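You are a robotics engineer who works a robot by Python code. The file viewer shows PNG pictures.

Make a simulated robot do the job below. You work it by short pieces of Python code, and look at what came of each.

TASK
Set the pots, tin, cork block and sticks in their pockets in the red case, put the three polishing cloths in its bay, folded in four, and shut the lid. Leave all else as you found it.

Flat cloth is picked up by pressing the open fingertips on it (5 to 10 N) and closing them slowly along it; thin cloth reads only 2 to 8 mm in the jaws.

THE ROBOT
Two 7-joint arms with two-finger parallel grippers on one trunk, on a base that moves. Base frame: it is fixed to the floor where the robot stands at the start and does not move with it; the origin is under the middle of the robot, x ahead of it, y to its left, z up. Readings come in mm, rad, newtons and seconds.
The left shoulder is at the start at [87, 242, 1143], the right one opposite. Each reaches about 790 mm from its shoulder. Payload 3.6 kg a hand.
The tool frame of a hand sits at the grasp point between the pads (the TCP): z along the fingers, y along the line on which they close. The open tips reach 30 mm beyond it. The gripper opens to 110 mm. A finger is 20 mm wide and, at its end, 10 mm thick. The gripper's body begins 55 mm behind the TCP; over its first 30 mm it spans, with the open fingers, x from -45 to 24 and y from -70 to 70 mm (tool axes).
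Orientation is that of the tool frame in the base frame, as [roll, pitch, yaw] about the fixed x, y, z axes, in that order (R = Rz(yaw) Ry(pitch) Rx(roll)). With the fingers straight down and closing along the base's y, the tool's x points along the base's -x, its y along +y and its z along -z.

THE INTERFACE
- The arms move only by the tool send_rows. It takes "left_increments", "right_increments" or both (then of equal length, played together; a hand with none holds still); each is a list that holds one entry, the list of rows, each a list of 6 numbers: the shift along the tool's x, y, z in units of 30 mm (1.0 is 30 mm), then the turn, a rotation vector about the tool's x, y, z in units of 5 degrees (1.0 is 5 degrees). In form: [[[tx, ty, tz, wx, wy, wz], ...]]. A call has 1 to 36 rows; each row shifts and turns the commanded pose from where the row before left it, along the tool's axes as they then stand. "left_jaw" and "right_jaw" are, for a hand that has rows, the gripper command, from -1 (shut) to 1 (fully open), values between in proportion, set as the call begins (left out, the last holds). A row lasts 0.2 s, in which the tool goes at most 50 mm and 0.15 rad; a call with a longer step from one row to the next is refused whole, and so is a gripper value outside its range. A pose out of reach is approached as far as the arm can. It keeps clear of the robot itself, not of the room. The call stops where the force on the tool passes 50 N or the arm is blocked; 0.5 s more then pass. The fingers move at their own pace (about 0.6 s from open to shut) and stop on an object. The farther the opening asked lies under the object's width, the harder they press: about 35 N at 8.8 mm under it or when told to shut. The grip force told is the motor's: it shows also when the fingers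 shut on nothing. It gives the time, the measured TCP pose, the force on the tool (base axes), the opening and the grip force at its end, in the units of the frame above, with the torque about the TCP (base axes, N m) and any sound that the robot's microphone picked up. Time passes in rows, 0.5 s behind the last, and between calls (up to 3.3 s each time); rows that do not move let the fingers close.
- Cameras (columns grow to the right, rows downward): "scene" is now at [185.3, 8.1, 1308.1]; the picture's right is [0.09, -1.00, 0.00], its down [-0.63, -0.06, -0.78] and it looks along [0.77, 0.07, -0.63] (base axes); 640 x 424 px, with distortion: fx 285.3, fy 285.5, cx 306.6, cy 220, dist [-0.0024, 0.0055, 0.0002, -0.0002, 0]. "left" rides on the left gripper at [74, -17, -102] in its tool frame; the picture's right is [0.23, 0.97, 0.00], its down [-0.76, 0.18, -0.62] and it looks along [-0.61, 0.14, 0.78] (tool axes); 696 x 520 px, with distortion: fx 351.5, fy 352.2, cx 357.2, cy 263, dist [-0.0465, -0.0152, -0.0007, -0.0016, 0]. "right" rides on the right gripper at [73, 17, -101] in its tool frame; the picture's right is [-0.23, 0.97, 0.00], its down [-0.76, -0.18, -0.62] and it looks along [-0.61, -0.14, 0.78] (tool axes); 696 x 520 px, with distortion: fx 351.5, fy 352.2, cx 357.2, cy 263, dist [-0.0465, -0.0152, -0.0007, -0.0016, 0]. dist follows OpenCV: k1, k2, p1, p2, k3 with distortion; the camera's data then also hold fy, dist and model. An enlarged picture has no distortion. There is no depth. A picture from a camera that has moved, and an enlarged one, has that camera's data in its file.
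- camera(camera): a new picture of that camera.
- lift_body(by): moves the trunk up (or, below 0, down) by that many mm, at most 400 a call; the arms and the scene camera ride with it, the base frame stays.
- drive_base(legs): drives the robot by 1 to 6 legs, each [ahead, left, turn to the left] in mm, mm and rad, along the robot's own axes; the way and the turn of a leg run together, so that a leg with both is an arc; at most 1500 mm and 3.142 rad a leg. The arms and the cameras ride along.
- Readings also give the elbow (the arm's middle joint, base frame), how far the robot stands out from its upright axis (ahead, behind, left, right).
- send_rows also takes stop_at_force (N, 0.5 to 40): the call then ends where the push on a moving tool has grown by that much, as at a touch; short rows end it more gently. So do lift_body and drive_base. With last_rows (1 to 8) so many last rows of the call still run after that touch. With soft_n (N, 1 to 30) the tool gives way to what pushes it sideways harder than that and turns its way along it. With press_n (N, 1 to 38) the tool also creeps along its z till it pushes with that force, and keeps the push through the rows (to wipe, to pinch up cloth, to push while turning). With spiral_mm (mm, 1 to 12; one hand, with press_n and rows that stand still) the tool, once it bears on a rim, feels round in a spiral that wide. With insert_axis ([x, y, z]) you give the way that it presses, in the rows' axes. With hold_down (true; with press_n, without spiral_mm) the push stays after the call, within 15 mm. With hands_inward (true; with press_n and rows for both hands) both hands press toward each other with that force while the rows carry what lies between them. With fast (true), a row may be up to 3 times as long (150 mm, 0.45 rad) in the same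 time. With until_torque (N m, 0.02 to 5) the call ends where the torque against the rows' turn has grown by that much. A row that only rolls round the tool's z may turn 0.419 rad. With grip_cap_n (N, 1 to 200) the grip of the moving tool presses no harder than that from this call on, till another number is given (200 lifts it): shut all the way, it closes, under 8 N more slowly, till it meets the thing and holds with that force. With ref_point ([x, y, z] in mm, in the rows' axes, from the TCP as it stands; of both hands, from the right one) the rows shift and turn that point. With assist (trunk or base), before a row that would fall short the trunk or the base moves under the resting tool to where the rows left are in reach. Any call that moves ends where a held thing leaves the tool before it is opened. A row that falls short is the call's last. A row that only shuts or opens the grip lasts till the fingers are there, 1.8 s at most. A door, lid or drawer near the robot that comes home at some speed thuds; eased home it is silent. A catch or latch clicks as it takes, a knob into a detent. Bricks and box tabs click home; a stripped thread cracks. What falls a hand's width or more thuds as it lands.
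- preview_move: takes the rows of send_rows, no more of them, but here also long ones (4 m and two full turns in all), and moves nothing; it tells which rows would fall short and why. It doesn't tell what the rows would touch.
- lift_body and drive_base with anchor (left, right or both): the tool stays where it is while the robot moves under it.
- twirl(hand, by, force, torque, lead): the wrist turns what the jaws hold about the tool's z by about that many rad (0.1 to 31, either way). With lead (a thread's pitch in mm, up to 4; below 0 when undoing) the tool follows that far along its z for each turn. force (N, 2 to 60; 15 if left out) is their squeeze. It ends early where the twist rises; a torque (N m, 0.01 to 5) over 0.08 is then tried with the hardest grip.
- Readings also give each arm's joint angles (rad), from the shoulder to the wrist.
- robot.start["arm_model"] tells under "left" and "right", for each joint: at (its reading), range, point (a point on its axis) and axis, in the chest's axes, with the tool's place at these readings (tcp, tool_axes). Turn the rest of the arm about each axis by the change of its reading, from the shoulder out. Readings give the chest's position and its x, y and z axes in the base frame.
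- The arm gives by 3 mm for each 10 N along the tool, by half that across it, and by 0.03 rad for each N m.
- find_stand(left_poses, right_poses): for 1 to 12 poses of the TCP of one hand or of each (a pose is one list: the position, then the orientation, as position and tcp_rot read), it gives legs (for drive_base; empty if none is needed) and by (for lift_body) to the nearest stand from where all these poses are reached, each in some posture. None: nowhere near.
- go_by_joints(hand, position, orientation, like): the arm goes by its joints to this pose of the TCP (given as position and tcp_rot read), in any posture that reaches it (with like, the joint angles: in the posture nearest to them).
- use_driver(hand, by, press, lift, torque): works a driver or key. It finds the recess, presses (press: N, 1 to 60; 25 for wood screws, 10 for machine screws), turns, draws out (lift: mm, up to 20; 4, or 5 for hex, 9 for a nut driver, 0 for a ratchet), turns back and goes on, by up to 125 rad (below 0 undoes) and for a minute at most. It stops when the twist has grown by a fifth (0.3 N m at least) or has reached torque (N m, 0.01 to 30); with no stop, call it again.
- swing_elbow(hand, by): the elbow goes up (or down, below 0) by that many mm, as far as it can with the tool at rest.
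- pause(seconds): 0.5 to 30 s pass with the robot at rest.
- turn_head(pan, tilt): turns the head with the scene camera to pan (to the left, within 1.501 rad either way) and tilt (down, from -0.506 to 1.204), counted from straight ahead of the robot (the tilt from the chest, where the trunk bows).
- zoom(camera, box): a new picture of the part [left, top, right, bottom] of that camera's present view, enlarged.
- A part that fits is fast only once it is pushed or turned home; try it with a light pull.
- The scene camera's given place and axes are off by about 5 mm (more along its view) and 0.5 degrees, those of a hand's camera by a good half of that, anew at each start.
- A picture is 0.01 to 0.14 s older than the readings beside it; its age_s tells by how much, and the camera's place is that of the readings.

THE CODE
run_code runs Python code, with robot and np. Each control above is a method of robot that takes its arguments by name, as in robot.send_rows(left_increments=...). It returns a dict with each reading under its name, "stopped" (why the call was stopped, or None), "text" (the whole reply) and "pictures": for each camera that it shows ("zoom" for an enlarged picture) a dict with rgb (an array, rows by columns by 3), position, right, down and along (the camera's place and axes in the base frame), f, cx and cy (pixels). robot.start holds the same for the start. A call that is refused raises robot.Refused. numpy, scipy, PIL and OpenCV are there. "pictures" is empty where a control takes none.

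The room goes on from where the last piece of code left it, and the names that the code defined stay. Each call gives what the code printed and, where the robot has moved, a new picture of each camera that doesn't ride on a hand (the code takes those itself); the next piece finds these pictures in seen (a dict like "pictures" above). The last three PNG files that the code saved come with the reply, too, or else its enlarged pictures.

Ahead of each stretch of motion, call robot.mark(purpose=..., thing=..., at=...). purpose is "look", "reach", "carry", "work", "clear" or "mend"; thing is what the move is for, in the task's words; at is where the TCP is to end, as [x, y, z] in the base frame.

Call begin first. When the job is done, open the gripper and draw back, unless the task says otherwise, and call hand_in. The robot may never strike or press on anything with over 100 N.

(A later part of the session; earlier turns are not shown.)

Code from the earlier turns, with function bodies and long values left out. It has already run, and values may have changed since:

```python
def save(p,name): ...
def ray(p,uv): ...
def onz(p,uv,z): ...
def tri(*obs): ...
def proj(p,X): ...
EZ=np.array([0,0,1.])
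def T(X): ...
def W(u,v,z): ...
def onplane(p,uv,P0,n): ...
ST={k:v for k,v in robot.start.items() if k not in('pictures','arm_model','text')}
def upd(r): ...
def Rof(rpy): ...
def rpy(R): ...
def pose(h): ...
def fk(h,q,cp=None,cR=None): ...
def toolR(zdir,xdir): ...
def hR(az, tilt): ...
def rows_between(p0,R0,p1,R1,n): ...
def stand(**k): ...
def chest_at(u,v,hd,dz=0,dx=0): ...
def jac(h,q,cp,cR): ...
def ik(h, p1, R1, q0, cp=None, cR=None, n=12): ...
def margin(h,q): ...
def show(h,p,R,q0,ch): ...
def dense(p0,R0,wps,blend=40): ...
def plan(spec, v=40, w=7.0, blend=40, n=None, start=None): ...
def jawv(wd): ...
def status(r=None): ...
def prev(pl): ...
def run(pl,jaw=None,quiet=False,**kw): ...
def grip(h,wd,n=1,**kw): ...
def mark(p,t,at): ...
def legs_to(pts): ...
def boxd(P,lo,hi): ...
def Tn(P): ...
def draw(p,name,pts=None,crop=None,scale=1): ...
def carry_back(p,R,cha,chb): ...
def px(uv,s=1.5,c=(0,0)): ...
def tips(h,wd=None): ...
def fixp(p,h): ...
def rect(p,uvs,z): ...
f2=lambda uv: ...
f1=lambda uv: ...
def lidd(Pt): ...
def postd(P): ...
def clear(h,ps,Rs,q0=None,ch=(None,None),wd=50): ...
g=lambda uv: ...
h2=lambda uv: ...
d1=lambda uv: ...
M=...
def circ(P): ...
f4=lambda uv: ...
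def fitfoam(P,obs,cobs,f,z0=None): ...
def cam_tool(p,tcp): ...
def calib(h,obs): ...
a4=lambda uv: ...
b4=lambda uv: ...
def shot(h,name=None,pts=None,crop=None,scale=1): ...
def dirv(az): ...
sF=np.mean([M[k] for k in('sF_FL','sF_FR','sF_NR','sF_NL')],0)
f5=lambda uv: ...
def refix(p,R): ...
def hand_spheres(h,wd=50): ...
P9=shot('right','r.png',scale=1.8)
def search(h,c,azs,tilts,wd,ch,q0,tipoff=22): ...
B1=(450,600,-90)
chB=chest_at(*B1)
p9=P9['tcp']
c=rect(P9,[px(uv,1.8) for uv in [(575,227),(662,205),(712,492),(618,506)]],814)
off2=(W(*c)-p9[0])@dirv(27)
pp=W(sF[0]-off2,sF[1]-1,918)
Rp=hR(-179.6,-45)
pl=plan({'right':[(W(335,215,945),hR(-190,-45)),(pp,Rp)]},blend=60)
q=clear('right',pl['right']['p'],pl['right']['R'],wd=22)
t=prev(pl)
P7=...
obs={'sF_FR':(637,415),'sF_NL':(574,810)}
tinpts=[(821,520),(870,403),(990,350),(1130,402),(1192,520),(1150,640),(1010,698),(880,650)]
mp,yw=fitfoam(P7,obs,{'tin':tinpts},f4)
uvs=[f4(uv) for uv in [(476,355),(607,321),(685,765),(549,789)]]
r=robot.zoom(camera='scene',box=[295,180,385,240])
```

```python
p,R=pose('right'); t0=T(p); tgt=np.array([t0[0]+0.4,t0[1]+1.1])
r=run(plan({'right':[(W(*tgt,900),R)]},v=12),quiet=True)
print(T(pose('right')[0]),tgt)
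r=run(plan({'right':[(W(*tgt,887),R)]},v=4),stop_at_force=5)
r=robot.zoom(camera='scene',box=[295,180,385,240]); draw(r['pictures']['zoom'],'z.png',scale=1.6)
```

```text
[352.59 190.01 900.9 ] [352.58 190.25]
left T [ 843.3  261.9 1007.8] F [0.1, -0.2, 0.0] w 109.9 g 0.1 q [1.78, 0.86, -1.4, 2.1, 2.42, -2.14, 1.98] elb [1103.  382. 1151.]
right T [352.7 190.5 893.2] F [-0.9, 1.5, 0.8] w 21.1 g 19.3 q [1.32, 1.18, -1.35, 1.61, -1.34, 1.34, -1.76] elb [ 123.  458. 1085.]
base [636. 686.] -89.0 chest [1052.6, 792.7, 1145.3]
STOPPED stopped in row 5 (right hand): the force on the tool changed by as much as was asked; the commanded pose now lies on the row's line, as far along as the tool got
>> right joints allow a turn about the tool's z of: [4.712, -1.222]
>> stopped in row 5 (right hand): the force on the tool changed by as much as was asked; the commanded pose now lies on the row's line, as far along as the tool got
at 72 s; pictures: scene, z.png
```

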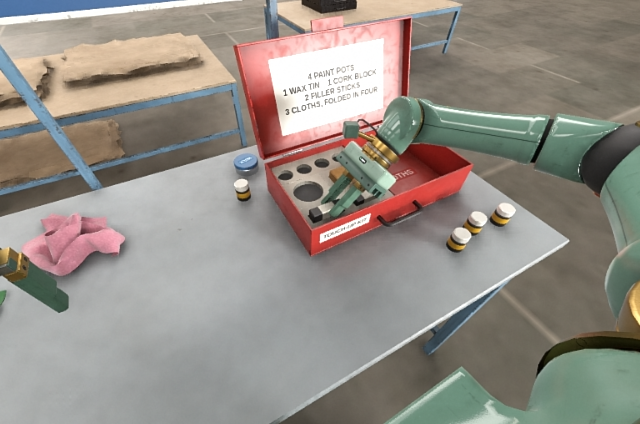

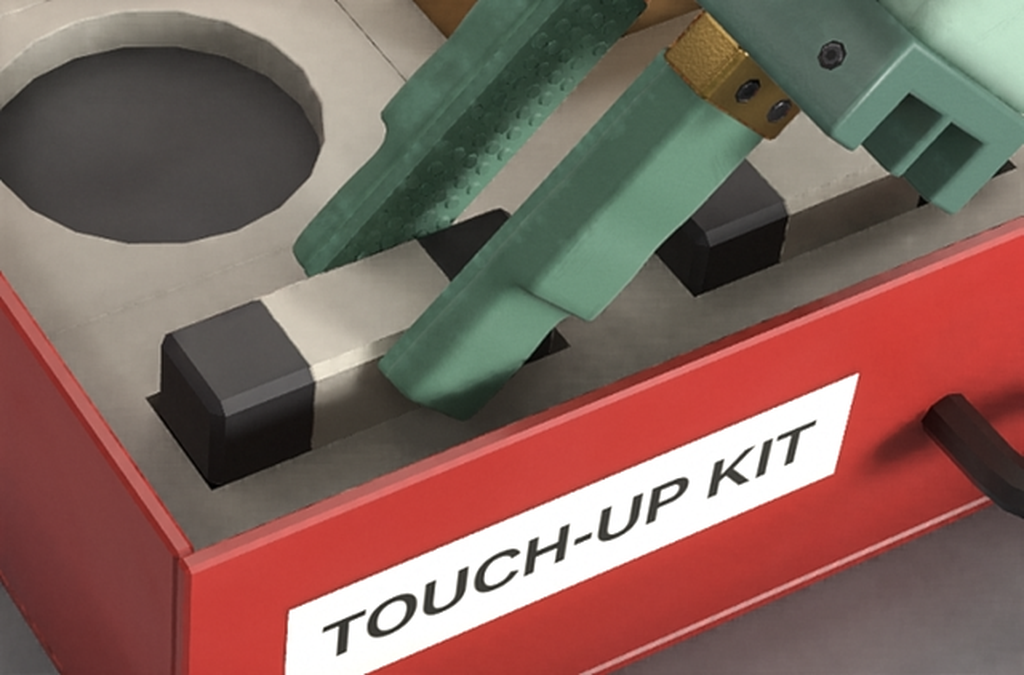

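```python
mark('clear','sticks',W(330,195,935))
r=grip('right',30)
r=robot.zoom(camera='scene',box=[435,190,525,260]); Zp=r['pictures']['zoom']; draw(Zp,'z.png',scale=1.5)
S6=shot('scene')
pots=[T(onz(S6,uv,842)) for uv in [(507,209),(478,218),(461,235)]]; print(pots)
azp=-60; Rq=hR(azp-180,-35)
pk=W(pots[2][0],pots[2][1],841)-12*dirv(azp); pre=pk-Rq[:,2]*45
p,R=pose('right')
pl=plan({'right':[(p-R[:,2]*20+EZ*32,R),(W(170,340,935),hR(-225,-38)),(pre,Rq)]},blend=50)
q=clear('right',pl['right']['p'][2:],pl['right']['R'][2:],wd=50); t=prev(pl); print(q,t)
```

```text
[array([ 17.46, 343.53, 842.  ]), array([ 94.69, 332.61, 842.  ]), array([162.27, 348.79, 842.  ])]
right lid/hand 163 lid/arm 206 case 29 table 56 post 342 | J4 margin 0.41 err 0
[ 1.24  2.09 -1.69  2.1  -1.14  0.55 -1.14] every row is in reach
at 73 s; pictures: scene, z.png
```

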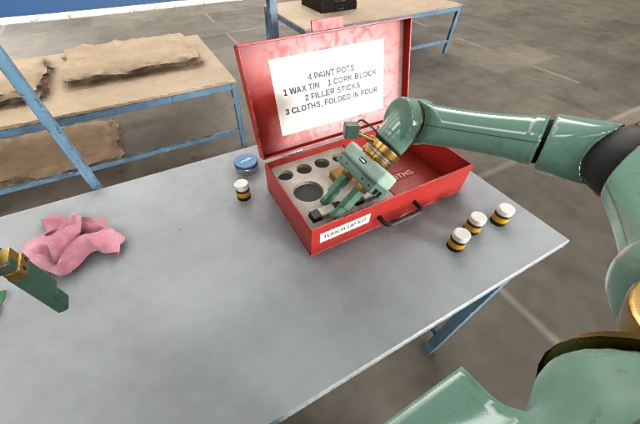

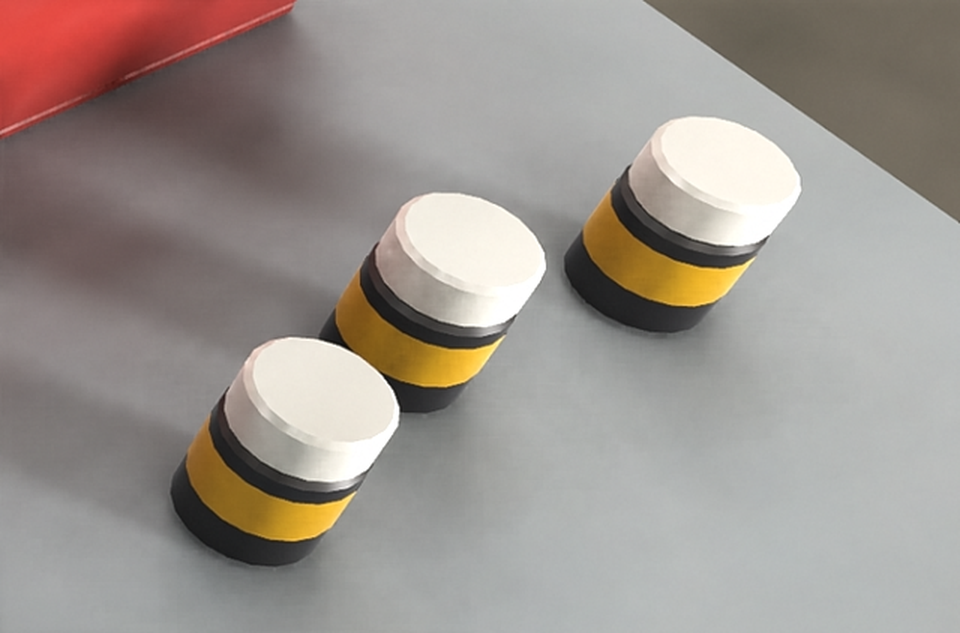

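```python
pre=pk-Rq[:,2]*55
pl=plan({'right':[(p-R[:,2]*20+EZ*32,R),(W(170,350,935),hR(-225,-38)),(pre,Rq)]},blend=50)
mark('reach','pots',pk)
r=run(pl)
P10=shot('right','r.png',crop=(180,0,640,345),scale=2.6)
r=robot.zoom(camera='scene',box=[270,145,400,232]); draw(r['pictures']['zoom'],'z.png',scale=1.5)
```

```text
left T [ 843.2  262.  1007.8] F [0.1, -0.2, 0.0] w 109.9 g 0.0 q [1.78, 0.86, -1.4, 2.1, 2.42, -2.14, 1.98] elb [1103.  382. 1151.]
right T [139.5 384.9 885. ] F [-0.8, 0.8, 0.1] w 30.0 g 0.1 q [1.23, 2.12, -1.68, 2.1, -1.1, 0.58, -1.19] elb [ 115.  714. 1208.]
base [636. 686.] -89.0 chest [1052.5, 792.9, 1145.5]
>> right joints allow a turn about the tool's z of: [6.283, -1.92]
at 75 s; pictures: scene, r.png, z.png
```

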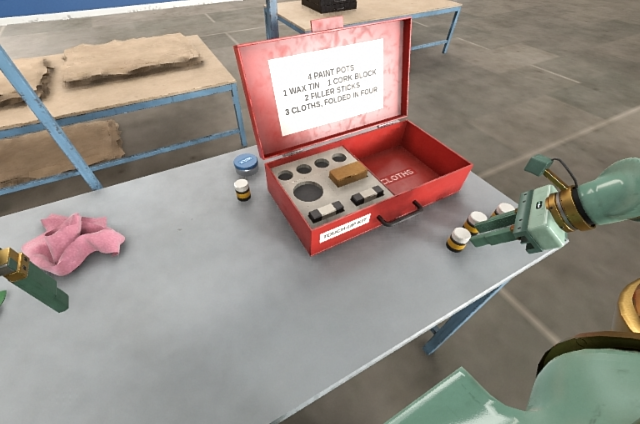

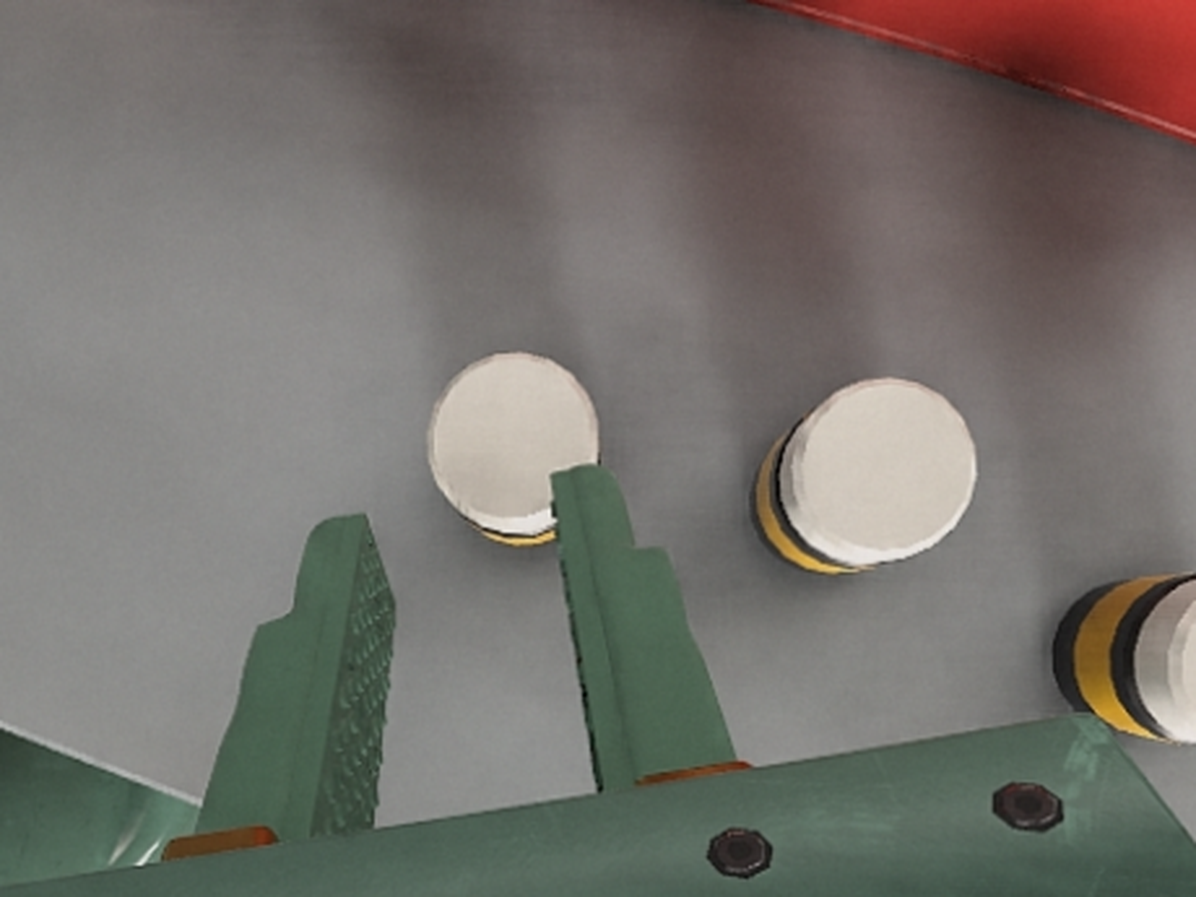

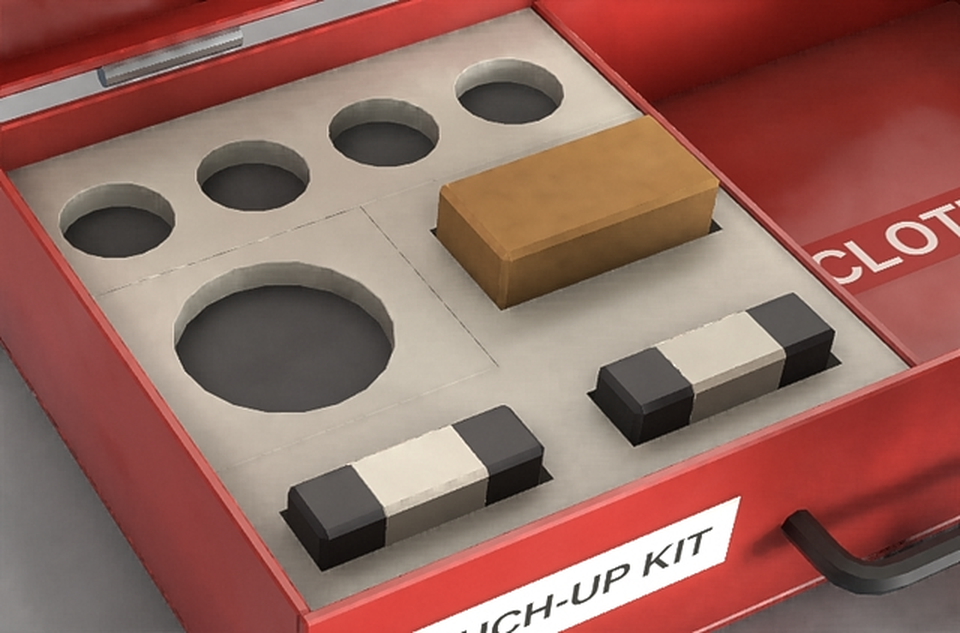

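```python
f10=lambda uv:px(uv,2.6,(180,0))
c3_,r3=circ([T(onz(P10,f10(uv),841)) for uv in [(428,440),(460,372),(515,351),(572,376),(599,440),(455,502)]])
c2_,r2=circ([T(onz(P10,f10(uv),841)) for uv in [(822,400),(890,377),(950,402),(977,465),(945,535)]]); print(c3_,r3,c2_,r2)
def pick_pot(h,c,az,z=842):
    R=hR(az-180,-35); pk=W(c[0],c[1],z)-12*dirv(az)
    mark('reach','pots',pk)
    r=run(plan({h:[(pk-R[:,2]*25,R),(pk,R)]},v=16,blend=10),jaw={h:54},quiet=True)
    r=grip(h,0,grip_cap_n=20); status(r); return pk,R
pk,R=pick_pot('right',c3_,azp)
azq=-42; Rpl=hR(azq-180,-35); pp=W(M['p2'][0],M['p2'][1],928)-12*dirv(azq)
pl=plan({'right':[(pk+EZ*60,R),(W(200,260,965),hR(-232,-35)),(W(310,90,962),Rpl),(pp,Rpl)]},blend=50)
q=clear('right',pl['right']['p'],pl['right']['R'],wd=34); t=prev(pl); print(q,t)
if t.startswith('every') and 29<ST['right_gripper_width']<36:
    mark('carry','pots',pp-26*EZ)
    r=run(pl)
    P11=shot('right','r.png',crop=(150,0,590,330),scale=2.8)
```

```text
[149.95 347.73] 16.152483791318897 [ 83.78 331.69] 16.574467362469697
left T [ 843.2  261.9 1007.8] F [0.1, -0.1, -0.1] w 109.9 g 0.0 q [1.78, 0.86, -1.4, 2.1, 2.42, -2.14, 1.98] elb [1103.  382. 1151.]
right T [144.1 358.5 842.8] F [-1.0, 0.2, 0.9] w 32.7 g 20.8 q [1.2, 1.96, -1.73, 2.02, -1.12, 0.44, -1.12] elb [  97.  674. 1187.]
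base [636. 686.] -89.0 chest [1052.5, 792.8, 1145.6]
>> right joints allow a turn about the tool's z of: [6.283, -1.92]
right lid/hand 30 lid/arm 130 case 20 table 20 post 214 | J4 margin 0.42 err 0
[ 1.3   0.9  -1.03  1.4  -1.99  1.33 -0.84] every row is in reach
left T [ 843.2  261.8 1007.8] F [-0.2, -0.1, 0.2] w 109.9 g 0.1 q [1.77, 0.86, -1.4, 2.1, 2.42, -2.14, 1.98] elb [1103.  382. 1151.]
right T [343.6  49.6 926.9] F [-0.8, 1.1, -0.5] w 32.7 g 20.1 q [1.32, 0.91, -1.07, 1.4, -1.96, 1.31, -0.83] elb [ 170.  396. 1064.]
base [636. 686.] -89.0 chest [1052.5, 792.8, 1145.8]
>> right joints allow a turn about the tool's z of: [4.189, -2.094]
at 81 s; pictures: scene, r.png
```

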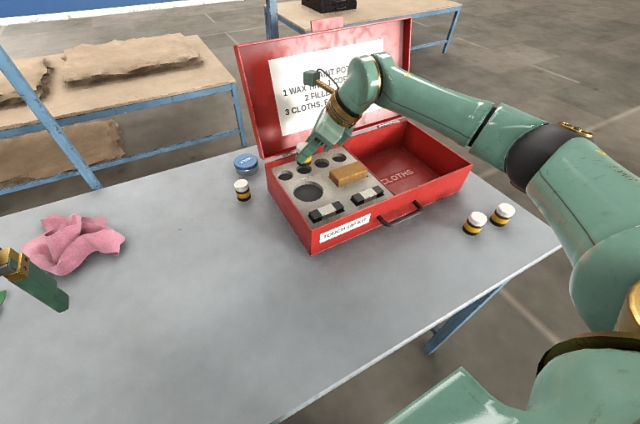

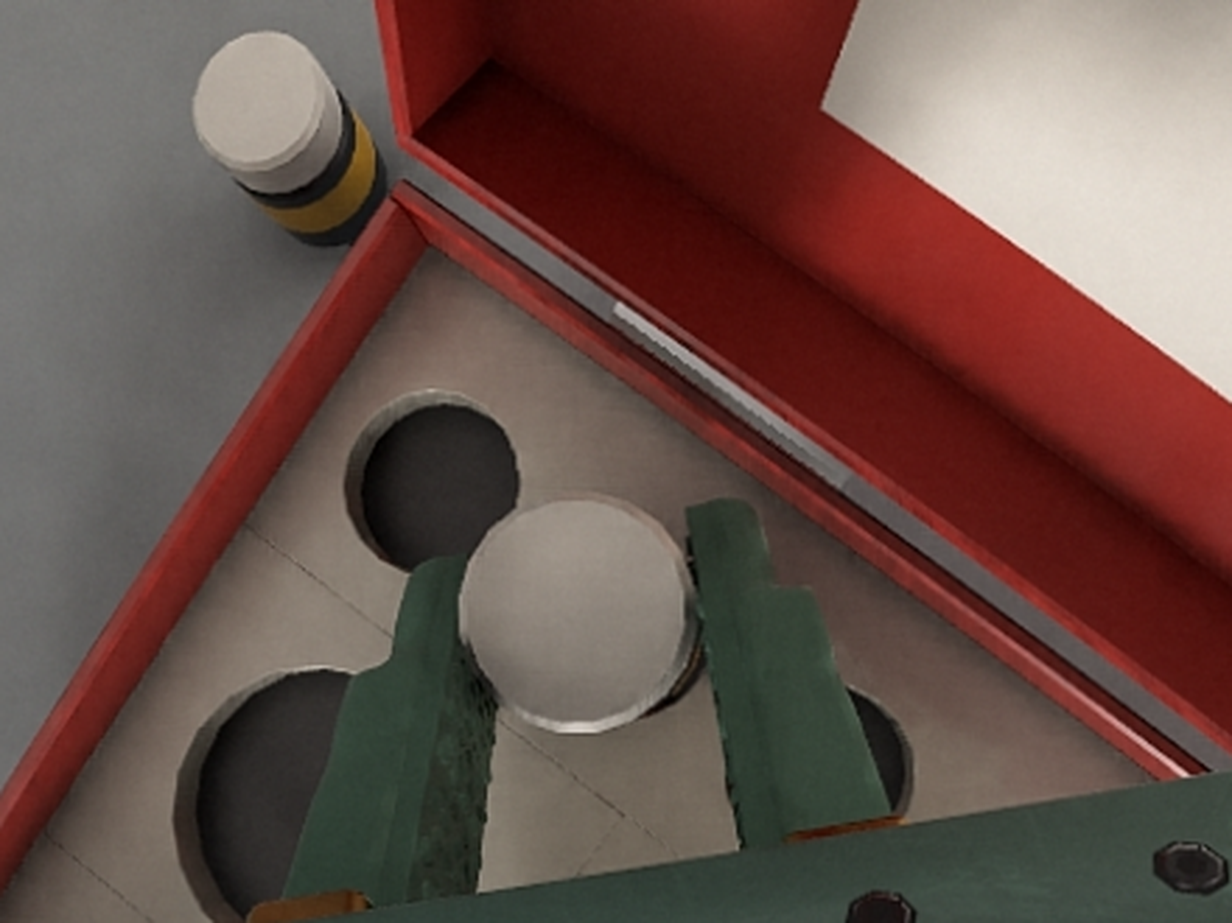

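```python
c1,r1=circ([T(onz(P11,f4(uv),861)) for uv in [(344,490),(372,413),(435,388),(495,412),(521,478),(400,568)]])
ct,rt=circ([T(onz(P11,f4(uv),861)) for uv in [(173,810),(200,728),(260,680),(335,668),(198,890)]])
print(c1,r1,M['p1'],ct,rt,M['tin'])
print('p3 edge',[np.linalg.norm(T(onz(P11,f4(uv),861))[:2]-M['p3'][:2]-(c1-M['p1'][:2])) for uv in [(850,686),(895,715),(914,770),(900,817)]])
cap=[(459,610),(490,527),(578,493),(660,522),(695,605),(660,702),(575,733),(495,695)]
for z in (922,925,928): print(z,circ([T(onz(P11,f4(uv),z)) for uv in cap]))
print('pot4',circ([T(onz(P11,f4(uv),841)) for uv in [(192,110),(215,55),(270,31),(312,58),(310,145),(255,173),(208,155)]]))
r=robot.zoom(camera='scene',box=[270,125,360,190]); draw(r['pictures']['zoom'],'z.png',scale=1.5)
```

```text
[401.17  40.97] 18.652044343879925 [401.39  42.36 862.  ] [380.04 112.39] 31.98012204050535 [379.85 114.19 862.  ]
p3 edge [np.float64(18.20288989886502), np.float64(18.66999678702961), np.float64(18.52024837369201), np.float64(18.108042074024052)]
922 (array([352.77,  41.85]), np.float64(16.624308497454244))
925 (array([352.34,  41.73]), np.float64(16.257068066492824))
928 (array([351.92,  41.6 ]), np.float64(15.889827635527418))
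pot4 (array([492.69,  -3.58]), np.float64(16.256767130288384))
at 81 s; pictures: z.png
```

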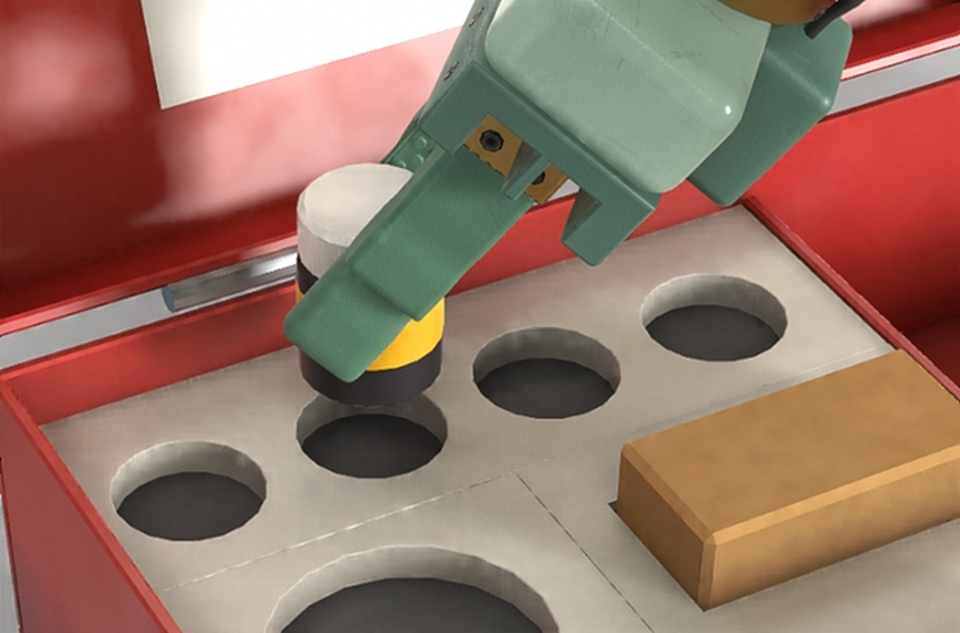

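```python
def seat(h,d,z1,z2,f=4):
    p,R=pose(h); t0=T(p); tgt=t0[:2]+d
    r=run(plan({h:[(W(*tgt,z1),R),(W(*tgt,z2),R)]},v=5,blend=0),stop_at_force=f); return r
r=seat('right',(0.3,-0.9),917,895)
r=robot.zoom(camera='scene',box=[270,125,360,190]); draw(r['pictures']['zoom'],'z.png',scale=1.5)
```

```text
left T [ 843.3  261.8 1007.7] F [0.2, 0.1, 0.2] w 109.9 g 0.0 q [1.77, 0.86, -1.4, 2.1, 2.42, -2.14, 1.98] elb [1103.  382. 1151.]
right T [343.9  47.8 897.9] F [-0.7, 0.9, -0.2] w 32.7 g 20.4 q [1.26, 0.89, -1.07, 1.36, -1.96, 1.25, -0.84] elb [ 175.  397. 1052.]
base [636. 686.] -89.0 chest [1052.6, 792.8, 1145.7]
STOPPED stopped in row 8 (right hand): the force on the tool changed by as much as was asked; the commanded pose now lies on the row's line, as far along as the tool got
>> right joints allow a turn about the tool's z of: [4.189, -2.094]
>> stopped in row 8 (right hand): the force on the tool changed by as much as was asked; the commanded pose now lies on the row's line, as far along as the tool got
at 84 s; pictures: scene, z.png
```

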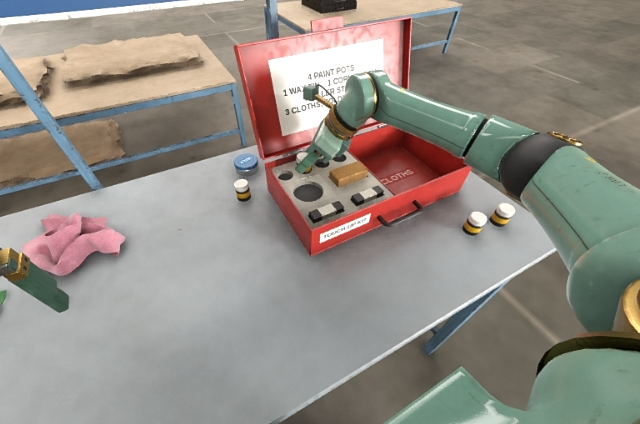

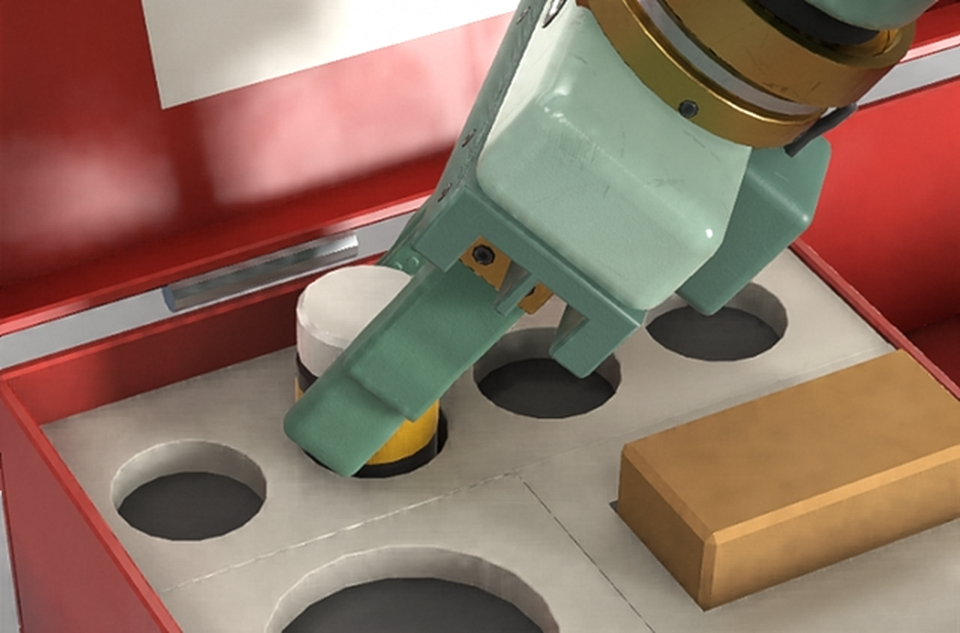

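```python
def next_pot(c,az,key):
    mark('clear','pots',pose('right')[0]+EZ*50)
    grip('right',42)
    p,R=pose('right'); Rq=hR(az-180,-35); pk=W(c[0],c[1],842)-12*dirv(az)
    pl=plan({'right':[(p-R[:,2]*25+EZ*38,R),(W(170,260,950),hR(-232,-35)),(pk-Rq[:,2]*62,Rq)]},blend=50)
    clear('right',pl['right']['p'][2:],pl['right']['R'][2:],wd=44); t=prev(pl); assert t.startswith('every'),t
    mark('reach','pots',pk); r=run(pl,quiet=True); assert not r['stopped']
    return shot('right','a.png',[W(c[0],c[1],841)],crop=(180,0,640,345),scale=2.6)
P10=next_pot(c2_,-60,'p3')
```

```text
right lid/hand 50 lid/arm 152 case 39 table 70 post 228 | J2 margin 0.53 err 0
at 88 s; pictures: scene, a.png
```

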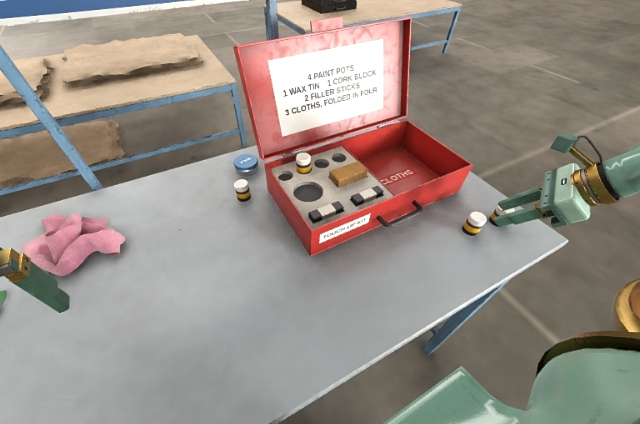

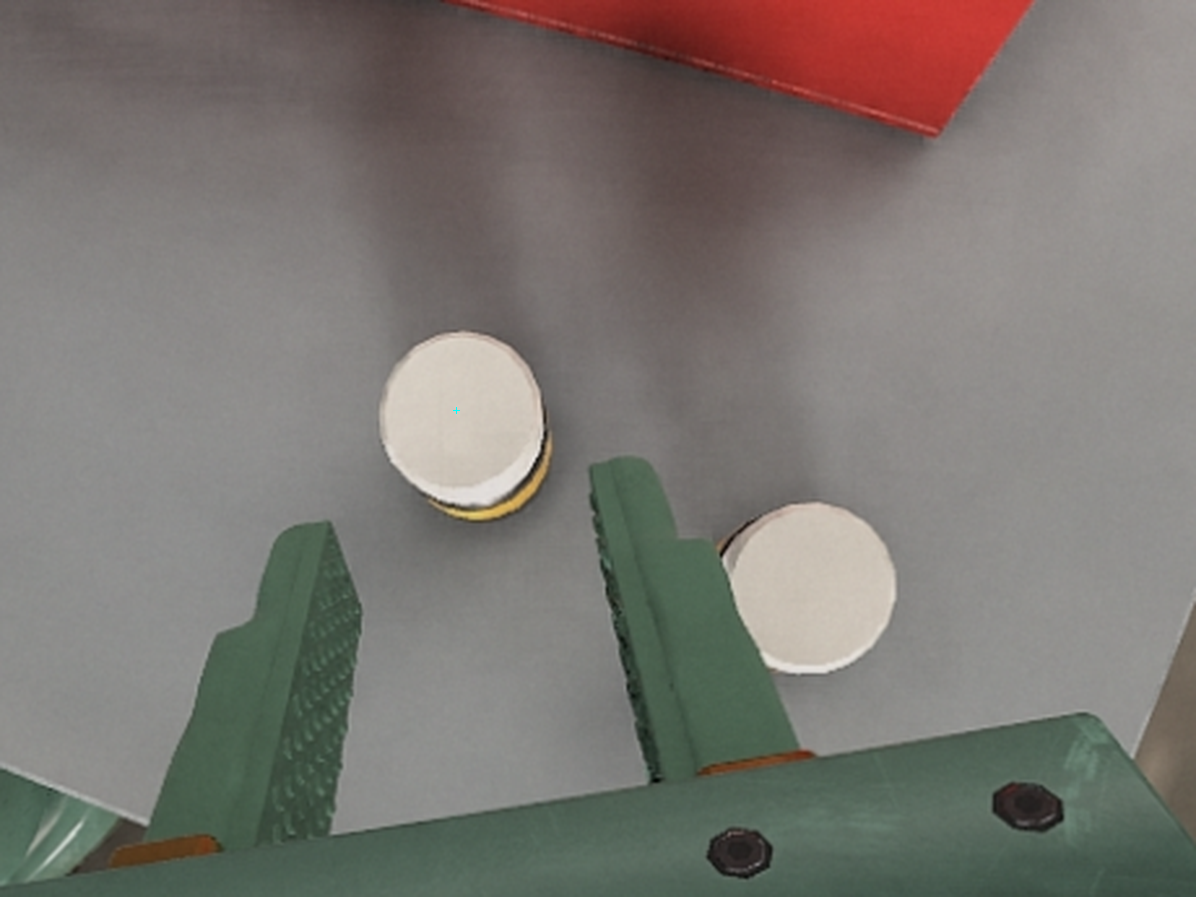

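```python
c2_,r2=circ([T(onz(P10,f10(uv),841)) for uv in [(379,420),(405,355),(462,331),(522,357),(544,418),(410,480)]])
c1_,r1=circ([T(onz(P10,f10(uv),841)) for uv in [(815,502),(872,527),(897,588),(872,648),(810,673),(729,580)]]); print(c2_,r2,c1_,r1)
def carry_pot(c,key,az=-60):
    pk,R=pick_pot('right',c,az)
    azq=-42; Rpl=hR(azq-180,-35); pp=W(M[key][0],M[key][1]-1,924)-12*dirv(azq)
    pl=plan({'right':[(pk+EZ*60,R),(W(150,250,965),hR(-232,-35)),(pp+EZ*35-25*dirv(azq),Rpl),(pp,Rpl)]},blend=50)
    q=clear('right',pl['right']['p'],pl['right']['R'],wd=34); t=prev(pl); assert t.startswith('every') and 29<ST['right_gripper_width']<36,t
    mark('carry','pots',pp-26*EZ); r=run(pl)
    return shot('right','r.png',crop=(150,0,590,330),scale=2.8)
P11=carry_pot(c2_,'p3')
r=robot.zoom(camera='scene',box=[280,125,370,190]); draw(r['pictures']['zoom'],'z.png',scale=1.5)
```

```text
[ 82.54 332.31] 16.446016140371665 [  6.66 342.46] 16.10928581649354
left T [ 843.2  261.9 1007.7] F [0.3, 0.1, 0.3] w 109.9 g 0.1 q [1.77, 0.86, -1.4, 2.1, 2.42, -2.14, 1.98] elb [1103.  382. 1151.]
right T [ 76.3 343.  841.7] F [-1.0, 0.5, 1.7] w 32.3 g 20.4 q [1.19, 1.89, -1.7, 1.73, -0.86, 0.63, -1.48] elb [  92.  654. 1177.]
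base [636. 686.] -89.0 chest [1052.4, 793.4, 1146.8]
>> right joints allow a turn about the tool's z of: [6.109, -1.571]
right lid/hand 28 lid/arm 127 case 16 table 19 post 211 | J2 margin 0.59 err 0
left T [ 843.3  261.8 1007.7] F [0.1, 0.4, 0.4] w 109.9 g 0.0 q [1.77, 0.86, -1.4, 2.1, 2.42, -2.14, 1.98] elb [1103.  382. 1151.]
right T [295.2  50.9 925.1] F [-0.7, 1.2, -0.6] w 32.3 g 20.5 q [1.26, 0.95, -0.98, 1.31, -1.94, 1.36, -1.0] elb [ 162.  409. 1062.]
base [636. 686.] -89.0 chest [1052.4, 793.1, 1146.5]
>> right joints allow a turn about the tool's z of: [4.363, -1.92]
at 94 s; pictures: scene, r.png, z.png
```

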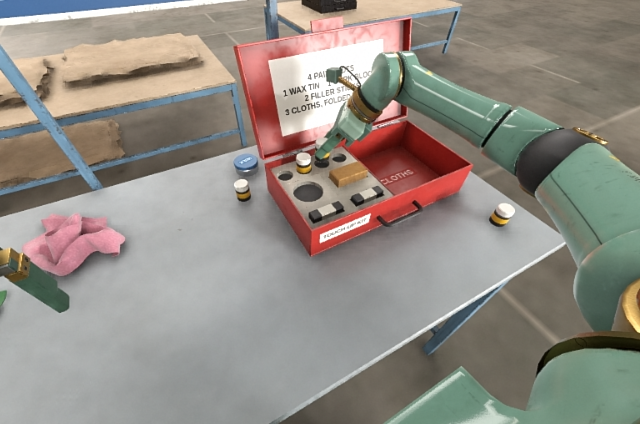

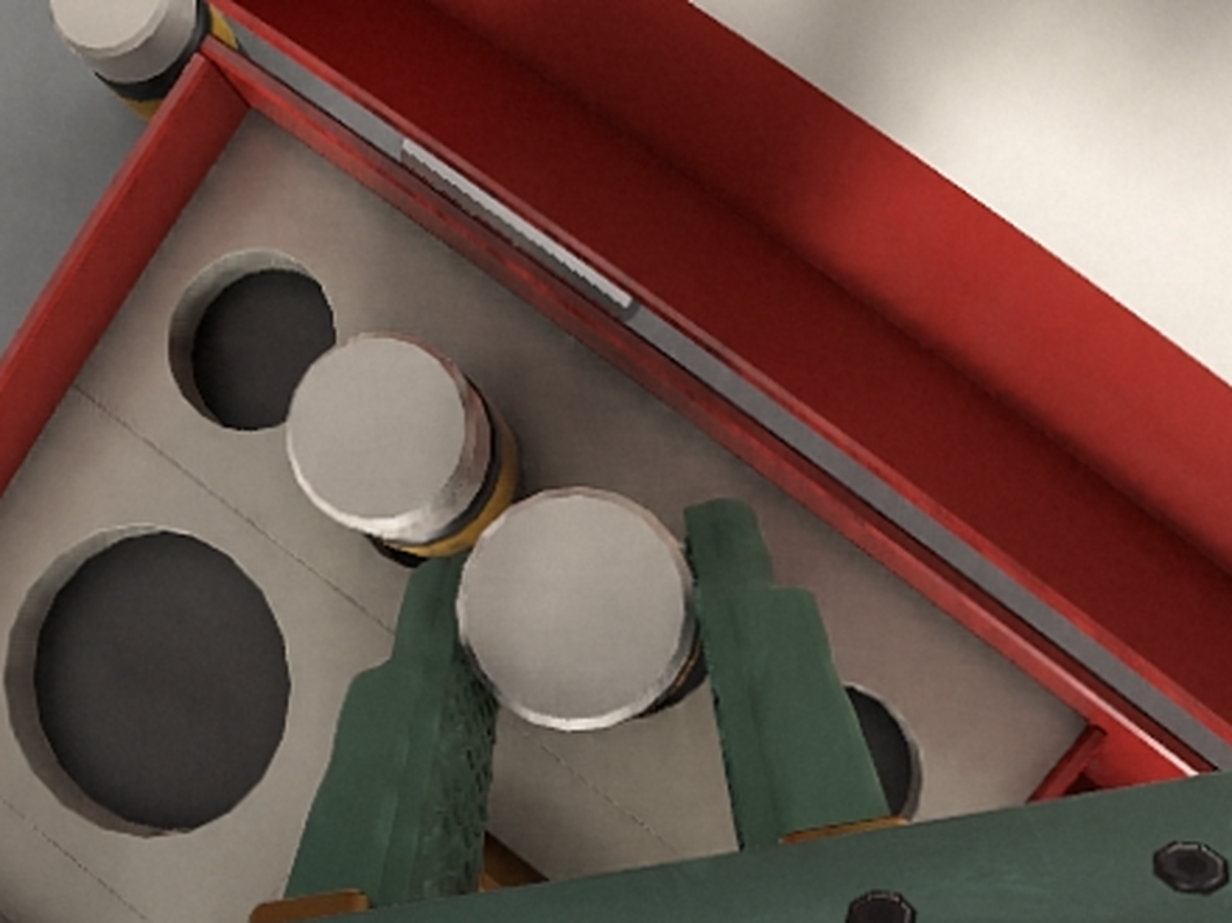

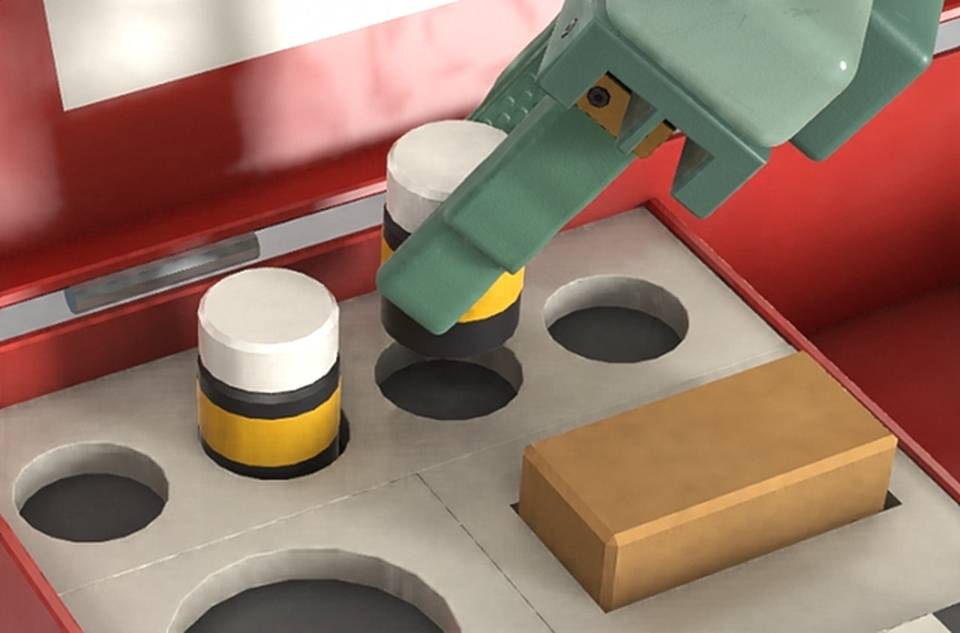

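```python
c1,r1=circ([T(onz(P11,f4(uv),861)) for uv in [(167,345),(195,276),(255,248),(312,272),(335,325),(250,431),(190,405)]])
ct,rt=circ([T(onz(P11,f4(uv),861)) for uv in [(4,685),(50,560),(145,524),(250,572),(291,685),(250,795),(160,837),(55,795)]])
print(c1,r1,ct,rt)
print([T(onz(P11,f4(uv),861))[:2]-M['p4'][:2] for uv in [(850,684),(900,712),(923,775),(912,817)]])
cp_,rp=circ([T(onz(P11,f4(uv),924)) for uv in [(456,610),(490,522),(578,487),(660,518),(694,603),(660,698),(575,730),(495,695)]]); print(cp_,rp)
d=M['p3'][:2]+((c1-M['p1'][:2])+(ct-M['tin'][:2]))/2-cp_; print(d)
if np.abs(d).max()<3:
    r=seat('right',d+[-0.3,0],915,893)
    r=robot.zoom(camera='scene',box=[280,125,370,190]); draw(r['pictures']['zoom'],'z.png',scale=1.5)
```

```text
[400.5   41.43] 18.5236413036696 [378.24 112.58] 33.3871840952564
[array([  6.38, -17.84]), array([ -4.49, -19.41]), array([-15.54, -12.58]), array([-19.04,  -4.92])]
[304.39  42.73] 16.26385736315332
[-1.6  -1.84]
left T [ 843.3  261.9 1007.8] F [-0.2, 0.3, 0.7] w 109.9 g 0.0 q [1.77, 0.86, -1.4, 2.1, 2.42, -2.14, 1.98] elb [1103.  382. 1151.]
right T [293.1  48.9 897.8] F [-1.1, 1.1, -0.3] w 32.3 g 20.1 q [1.22, 0.92, -0.98, 1.27, -1.92, 1.31, -1.03] elb [ 166.  409. 1051.]
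base [636. 686.] -89.0 chest [1052.5, 793.2, 1146.5]
STOPPED stopped in row 8 (right hand): the force on the tool changed by as much as was asked; the commanded pose now lies on the row's line, as far along as the tool got
>> right joints allow a turn about the tool's z of: [4.363, -1.92]
>> stopped in row 8 (right hand): the force on the tool changed by as much as was asked; the commanded pose now lies on the row's line, as far along as the tool got
at 96 s; pictures: scene, z.png
```

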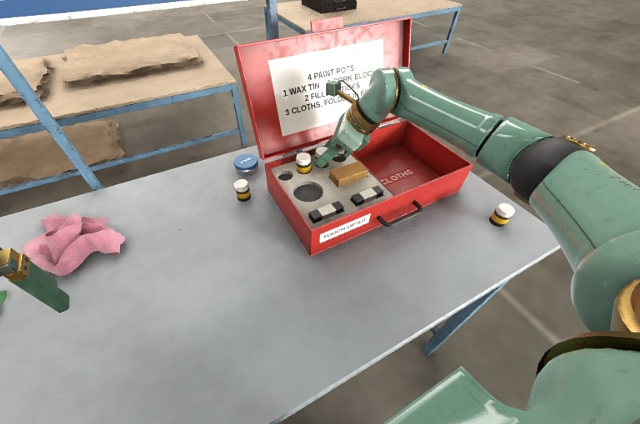

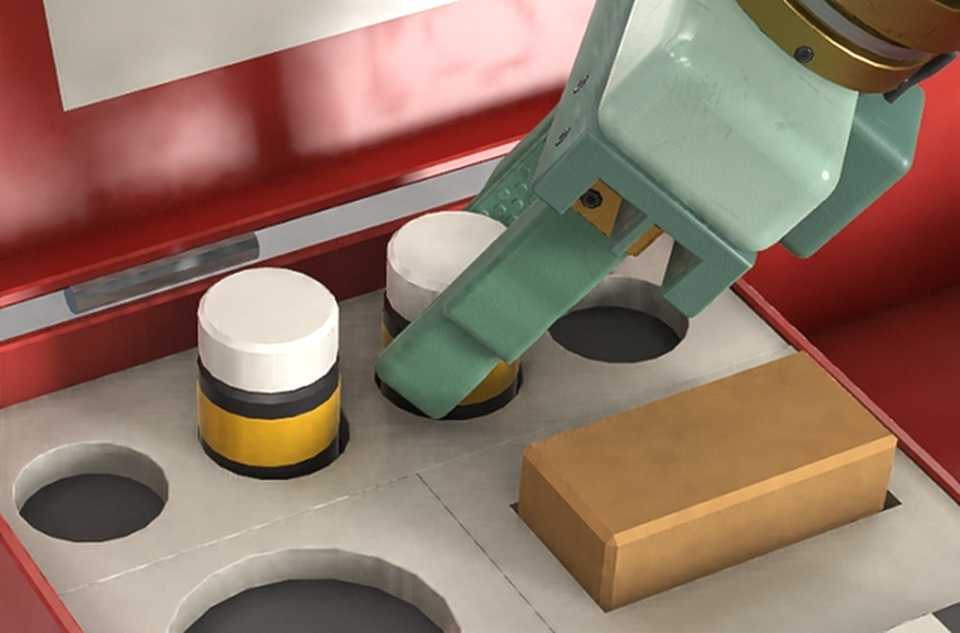

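```python
P10=next_pot(c1_,-75,'p4')
P11=carry_pot(c1_,'p4',az=-75)
r=robot.zoom(camera='scene',box=[290,120,380,185]); draw(r['pictures']['zoom'],'z.png',scale=1.5)
```

```text
right lid/hand 50 lid/arm 154 case 38 table 70 post 230 | J2 margin 0.52 err 0
left T [ 843.1  261.9 1007.8] F [-0.2, 0.4, 0.4] w 109.9 g 0.1 q [1.78, 0.86, -1.4, 2.1, 2.42, -2.14, 1.98] elb [1103.  382. 1151.]
right T [  3.2 354.2 842. ] F [-1.1, 0.3, -0.3] w 33.0 g 12.7 q [1.21, 1.89, -1.74, 1.57, -0.71, 0.6, -1.44] elb [  92.  657. 1176.]
base [636. 686.] -89.0 chest [1052.2, 792.9, 1145.6]
>> right joints allow a turn about the tool's z of: [5.934, -1.745]
right lid/hand 28 lid/arm 127 case 16 table 20 post 215 | J2 margin 0.58 err 0
left T [ 843.3  261.8 1007.7] F [-0.1, 0.3, 0.2] w 109.9 g 0.0 q [1.77, 0.86, -1.4, 2.1, 2.42, -2.14, 1.98] elb [1103.  382. 1151.]
right T [247.   49.4 924.1] F [-1.1, 1.2, -0.3] w 32.7 g 20.2 q [1.27, 0.96, -0.94, 1.17, -1.9, 1.42, -1.18] elb [ 158.  412. 1065.]
base [636. 686.] -89.0 chest [1052.4, 793.0, 1146.3]
>> right joints allow a turn about the tool's z of: [4.538, -1.745]
at 107 s; pictures: scene, a.png, r.png, z.png
```

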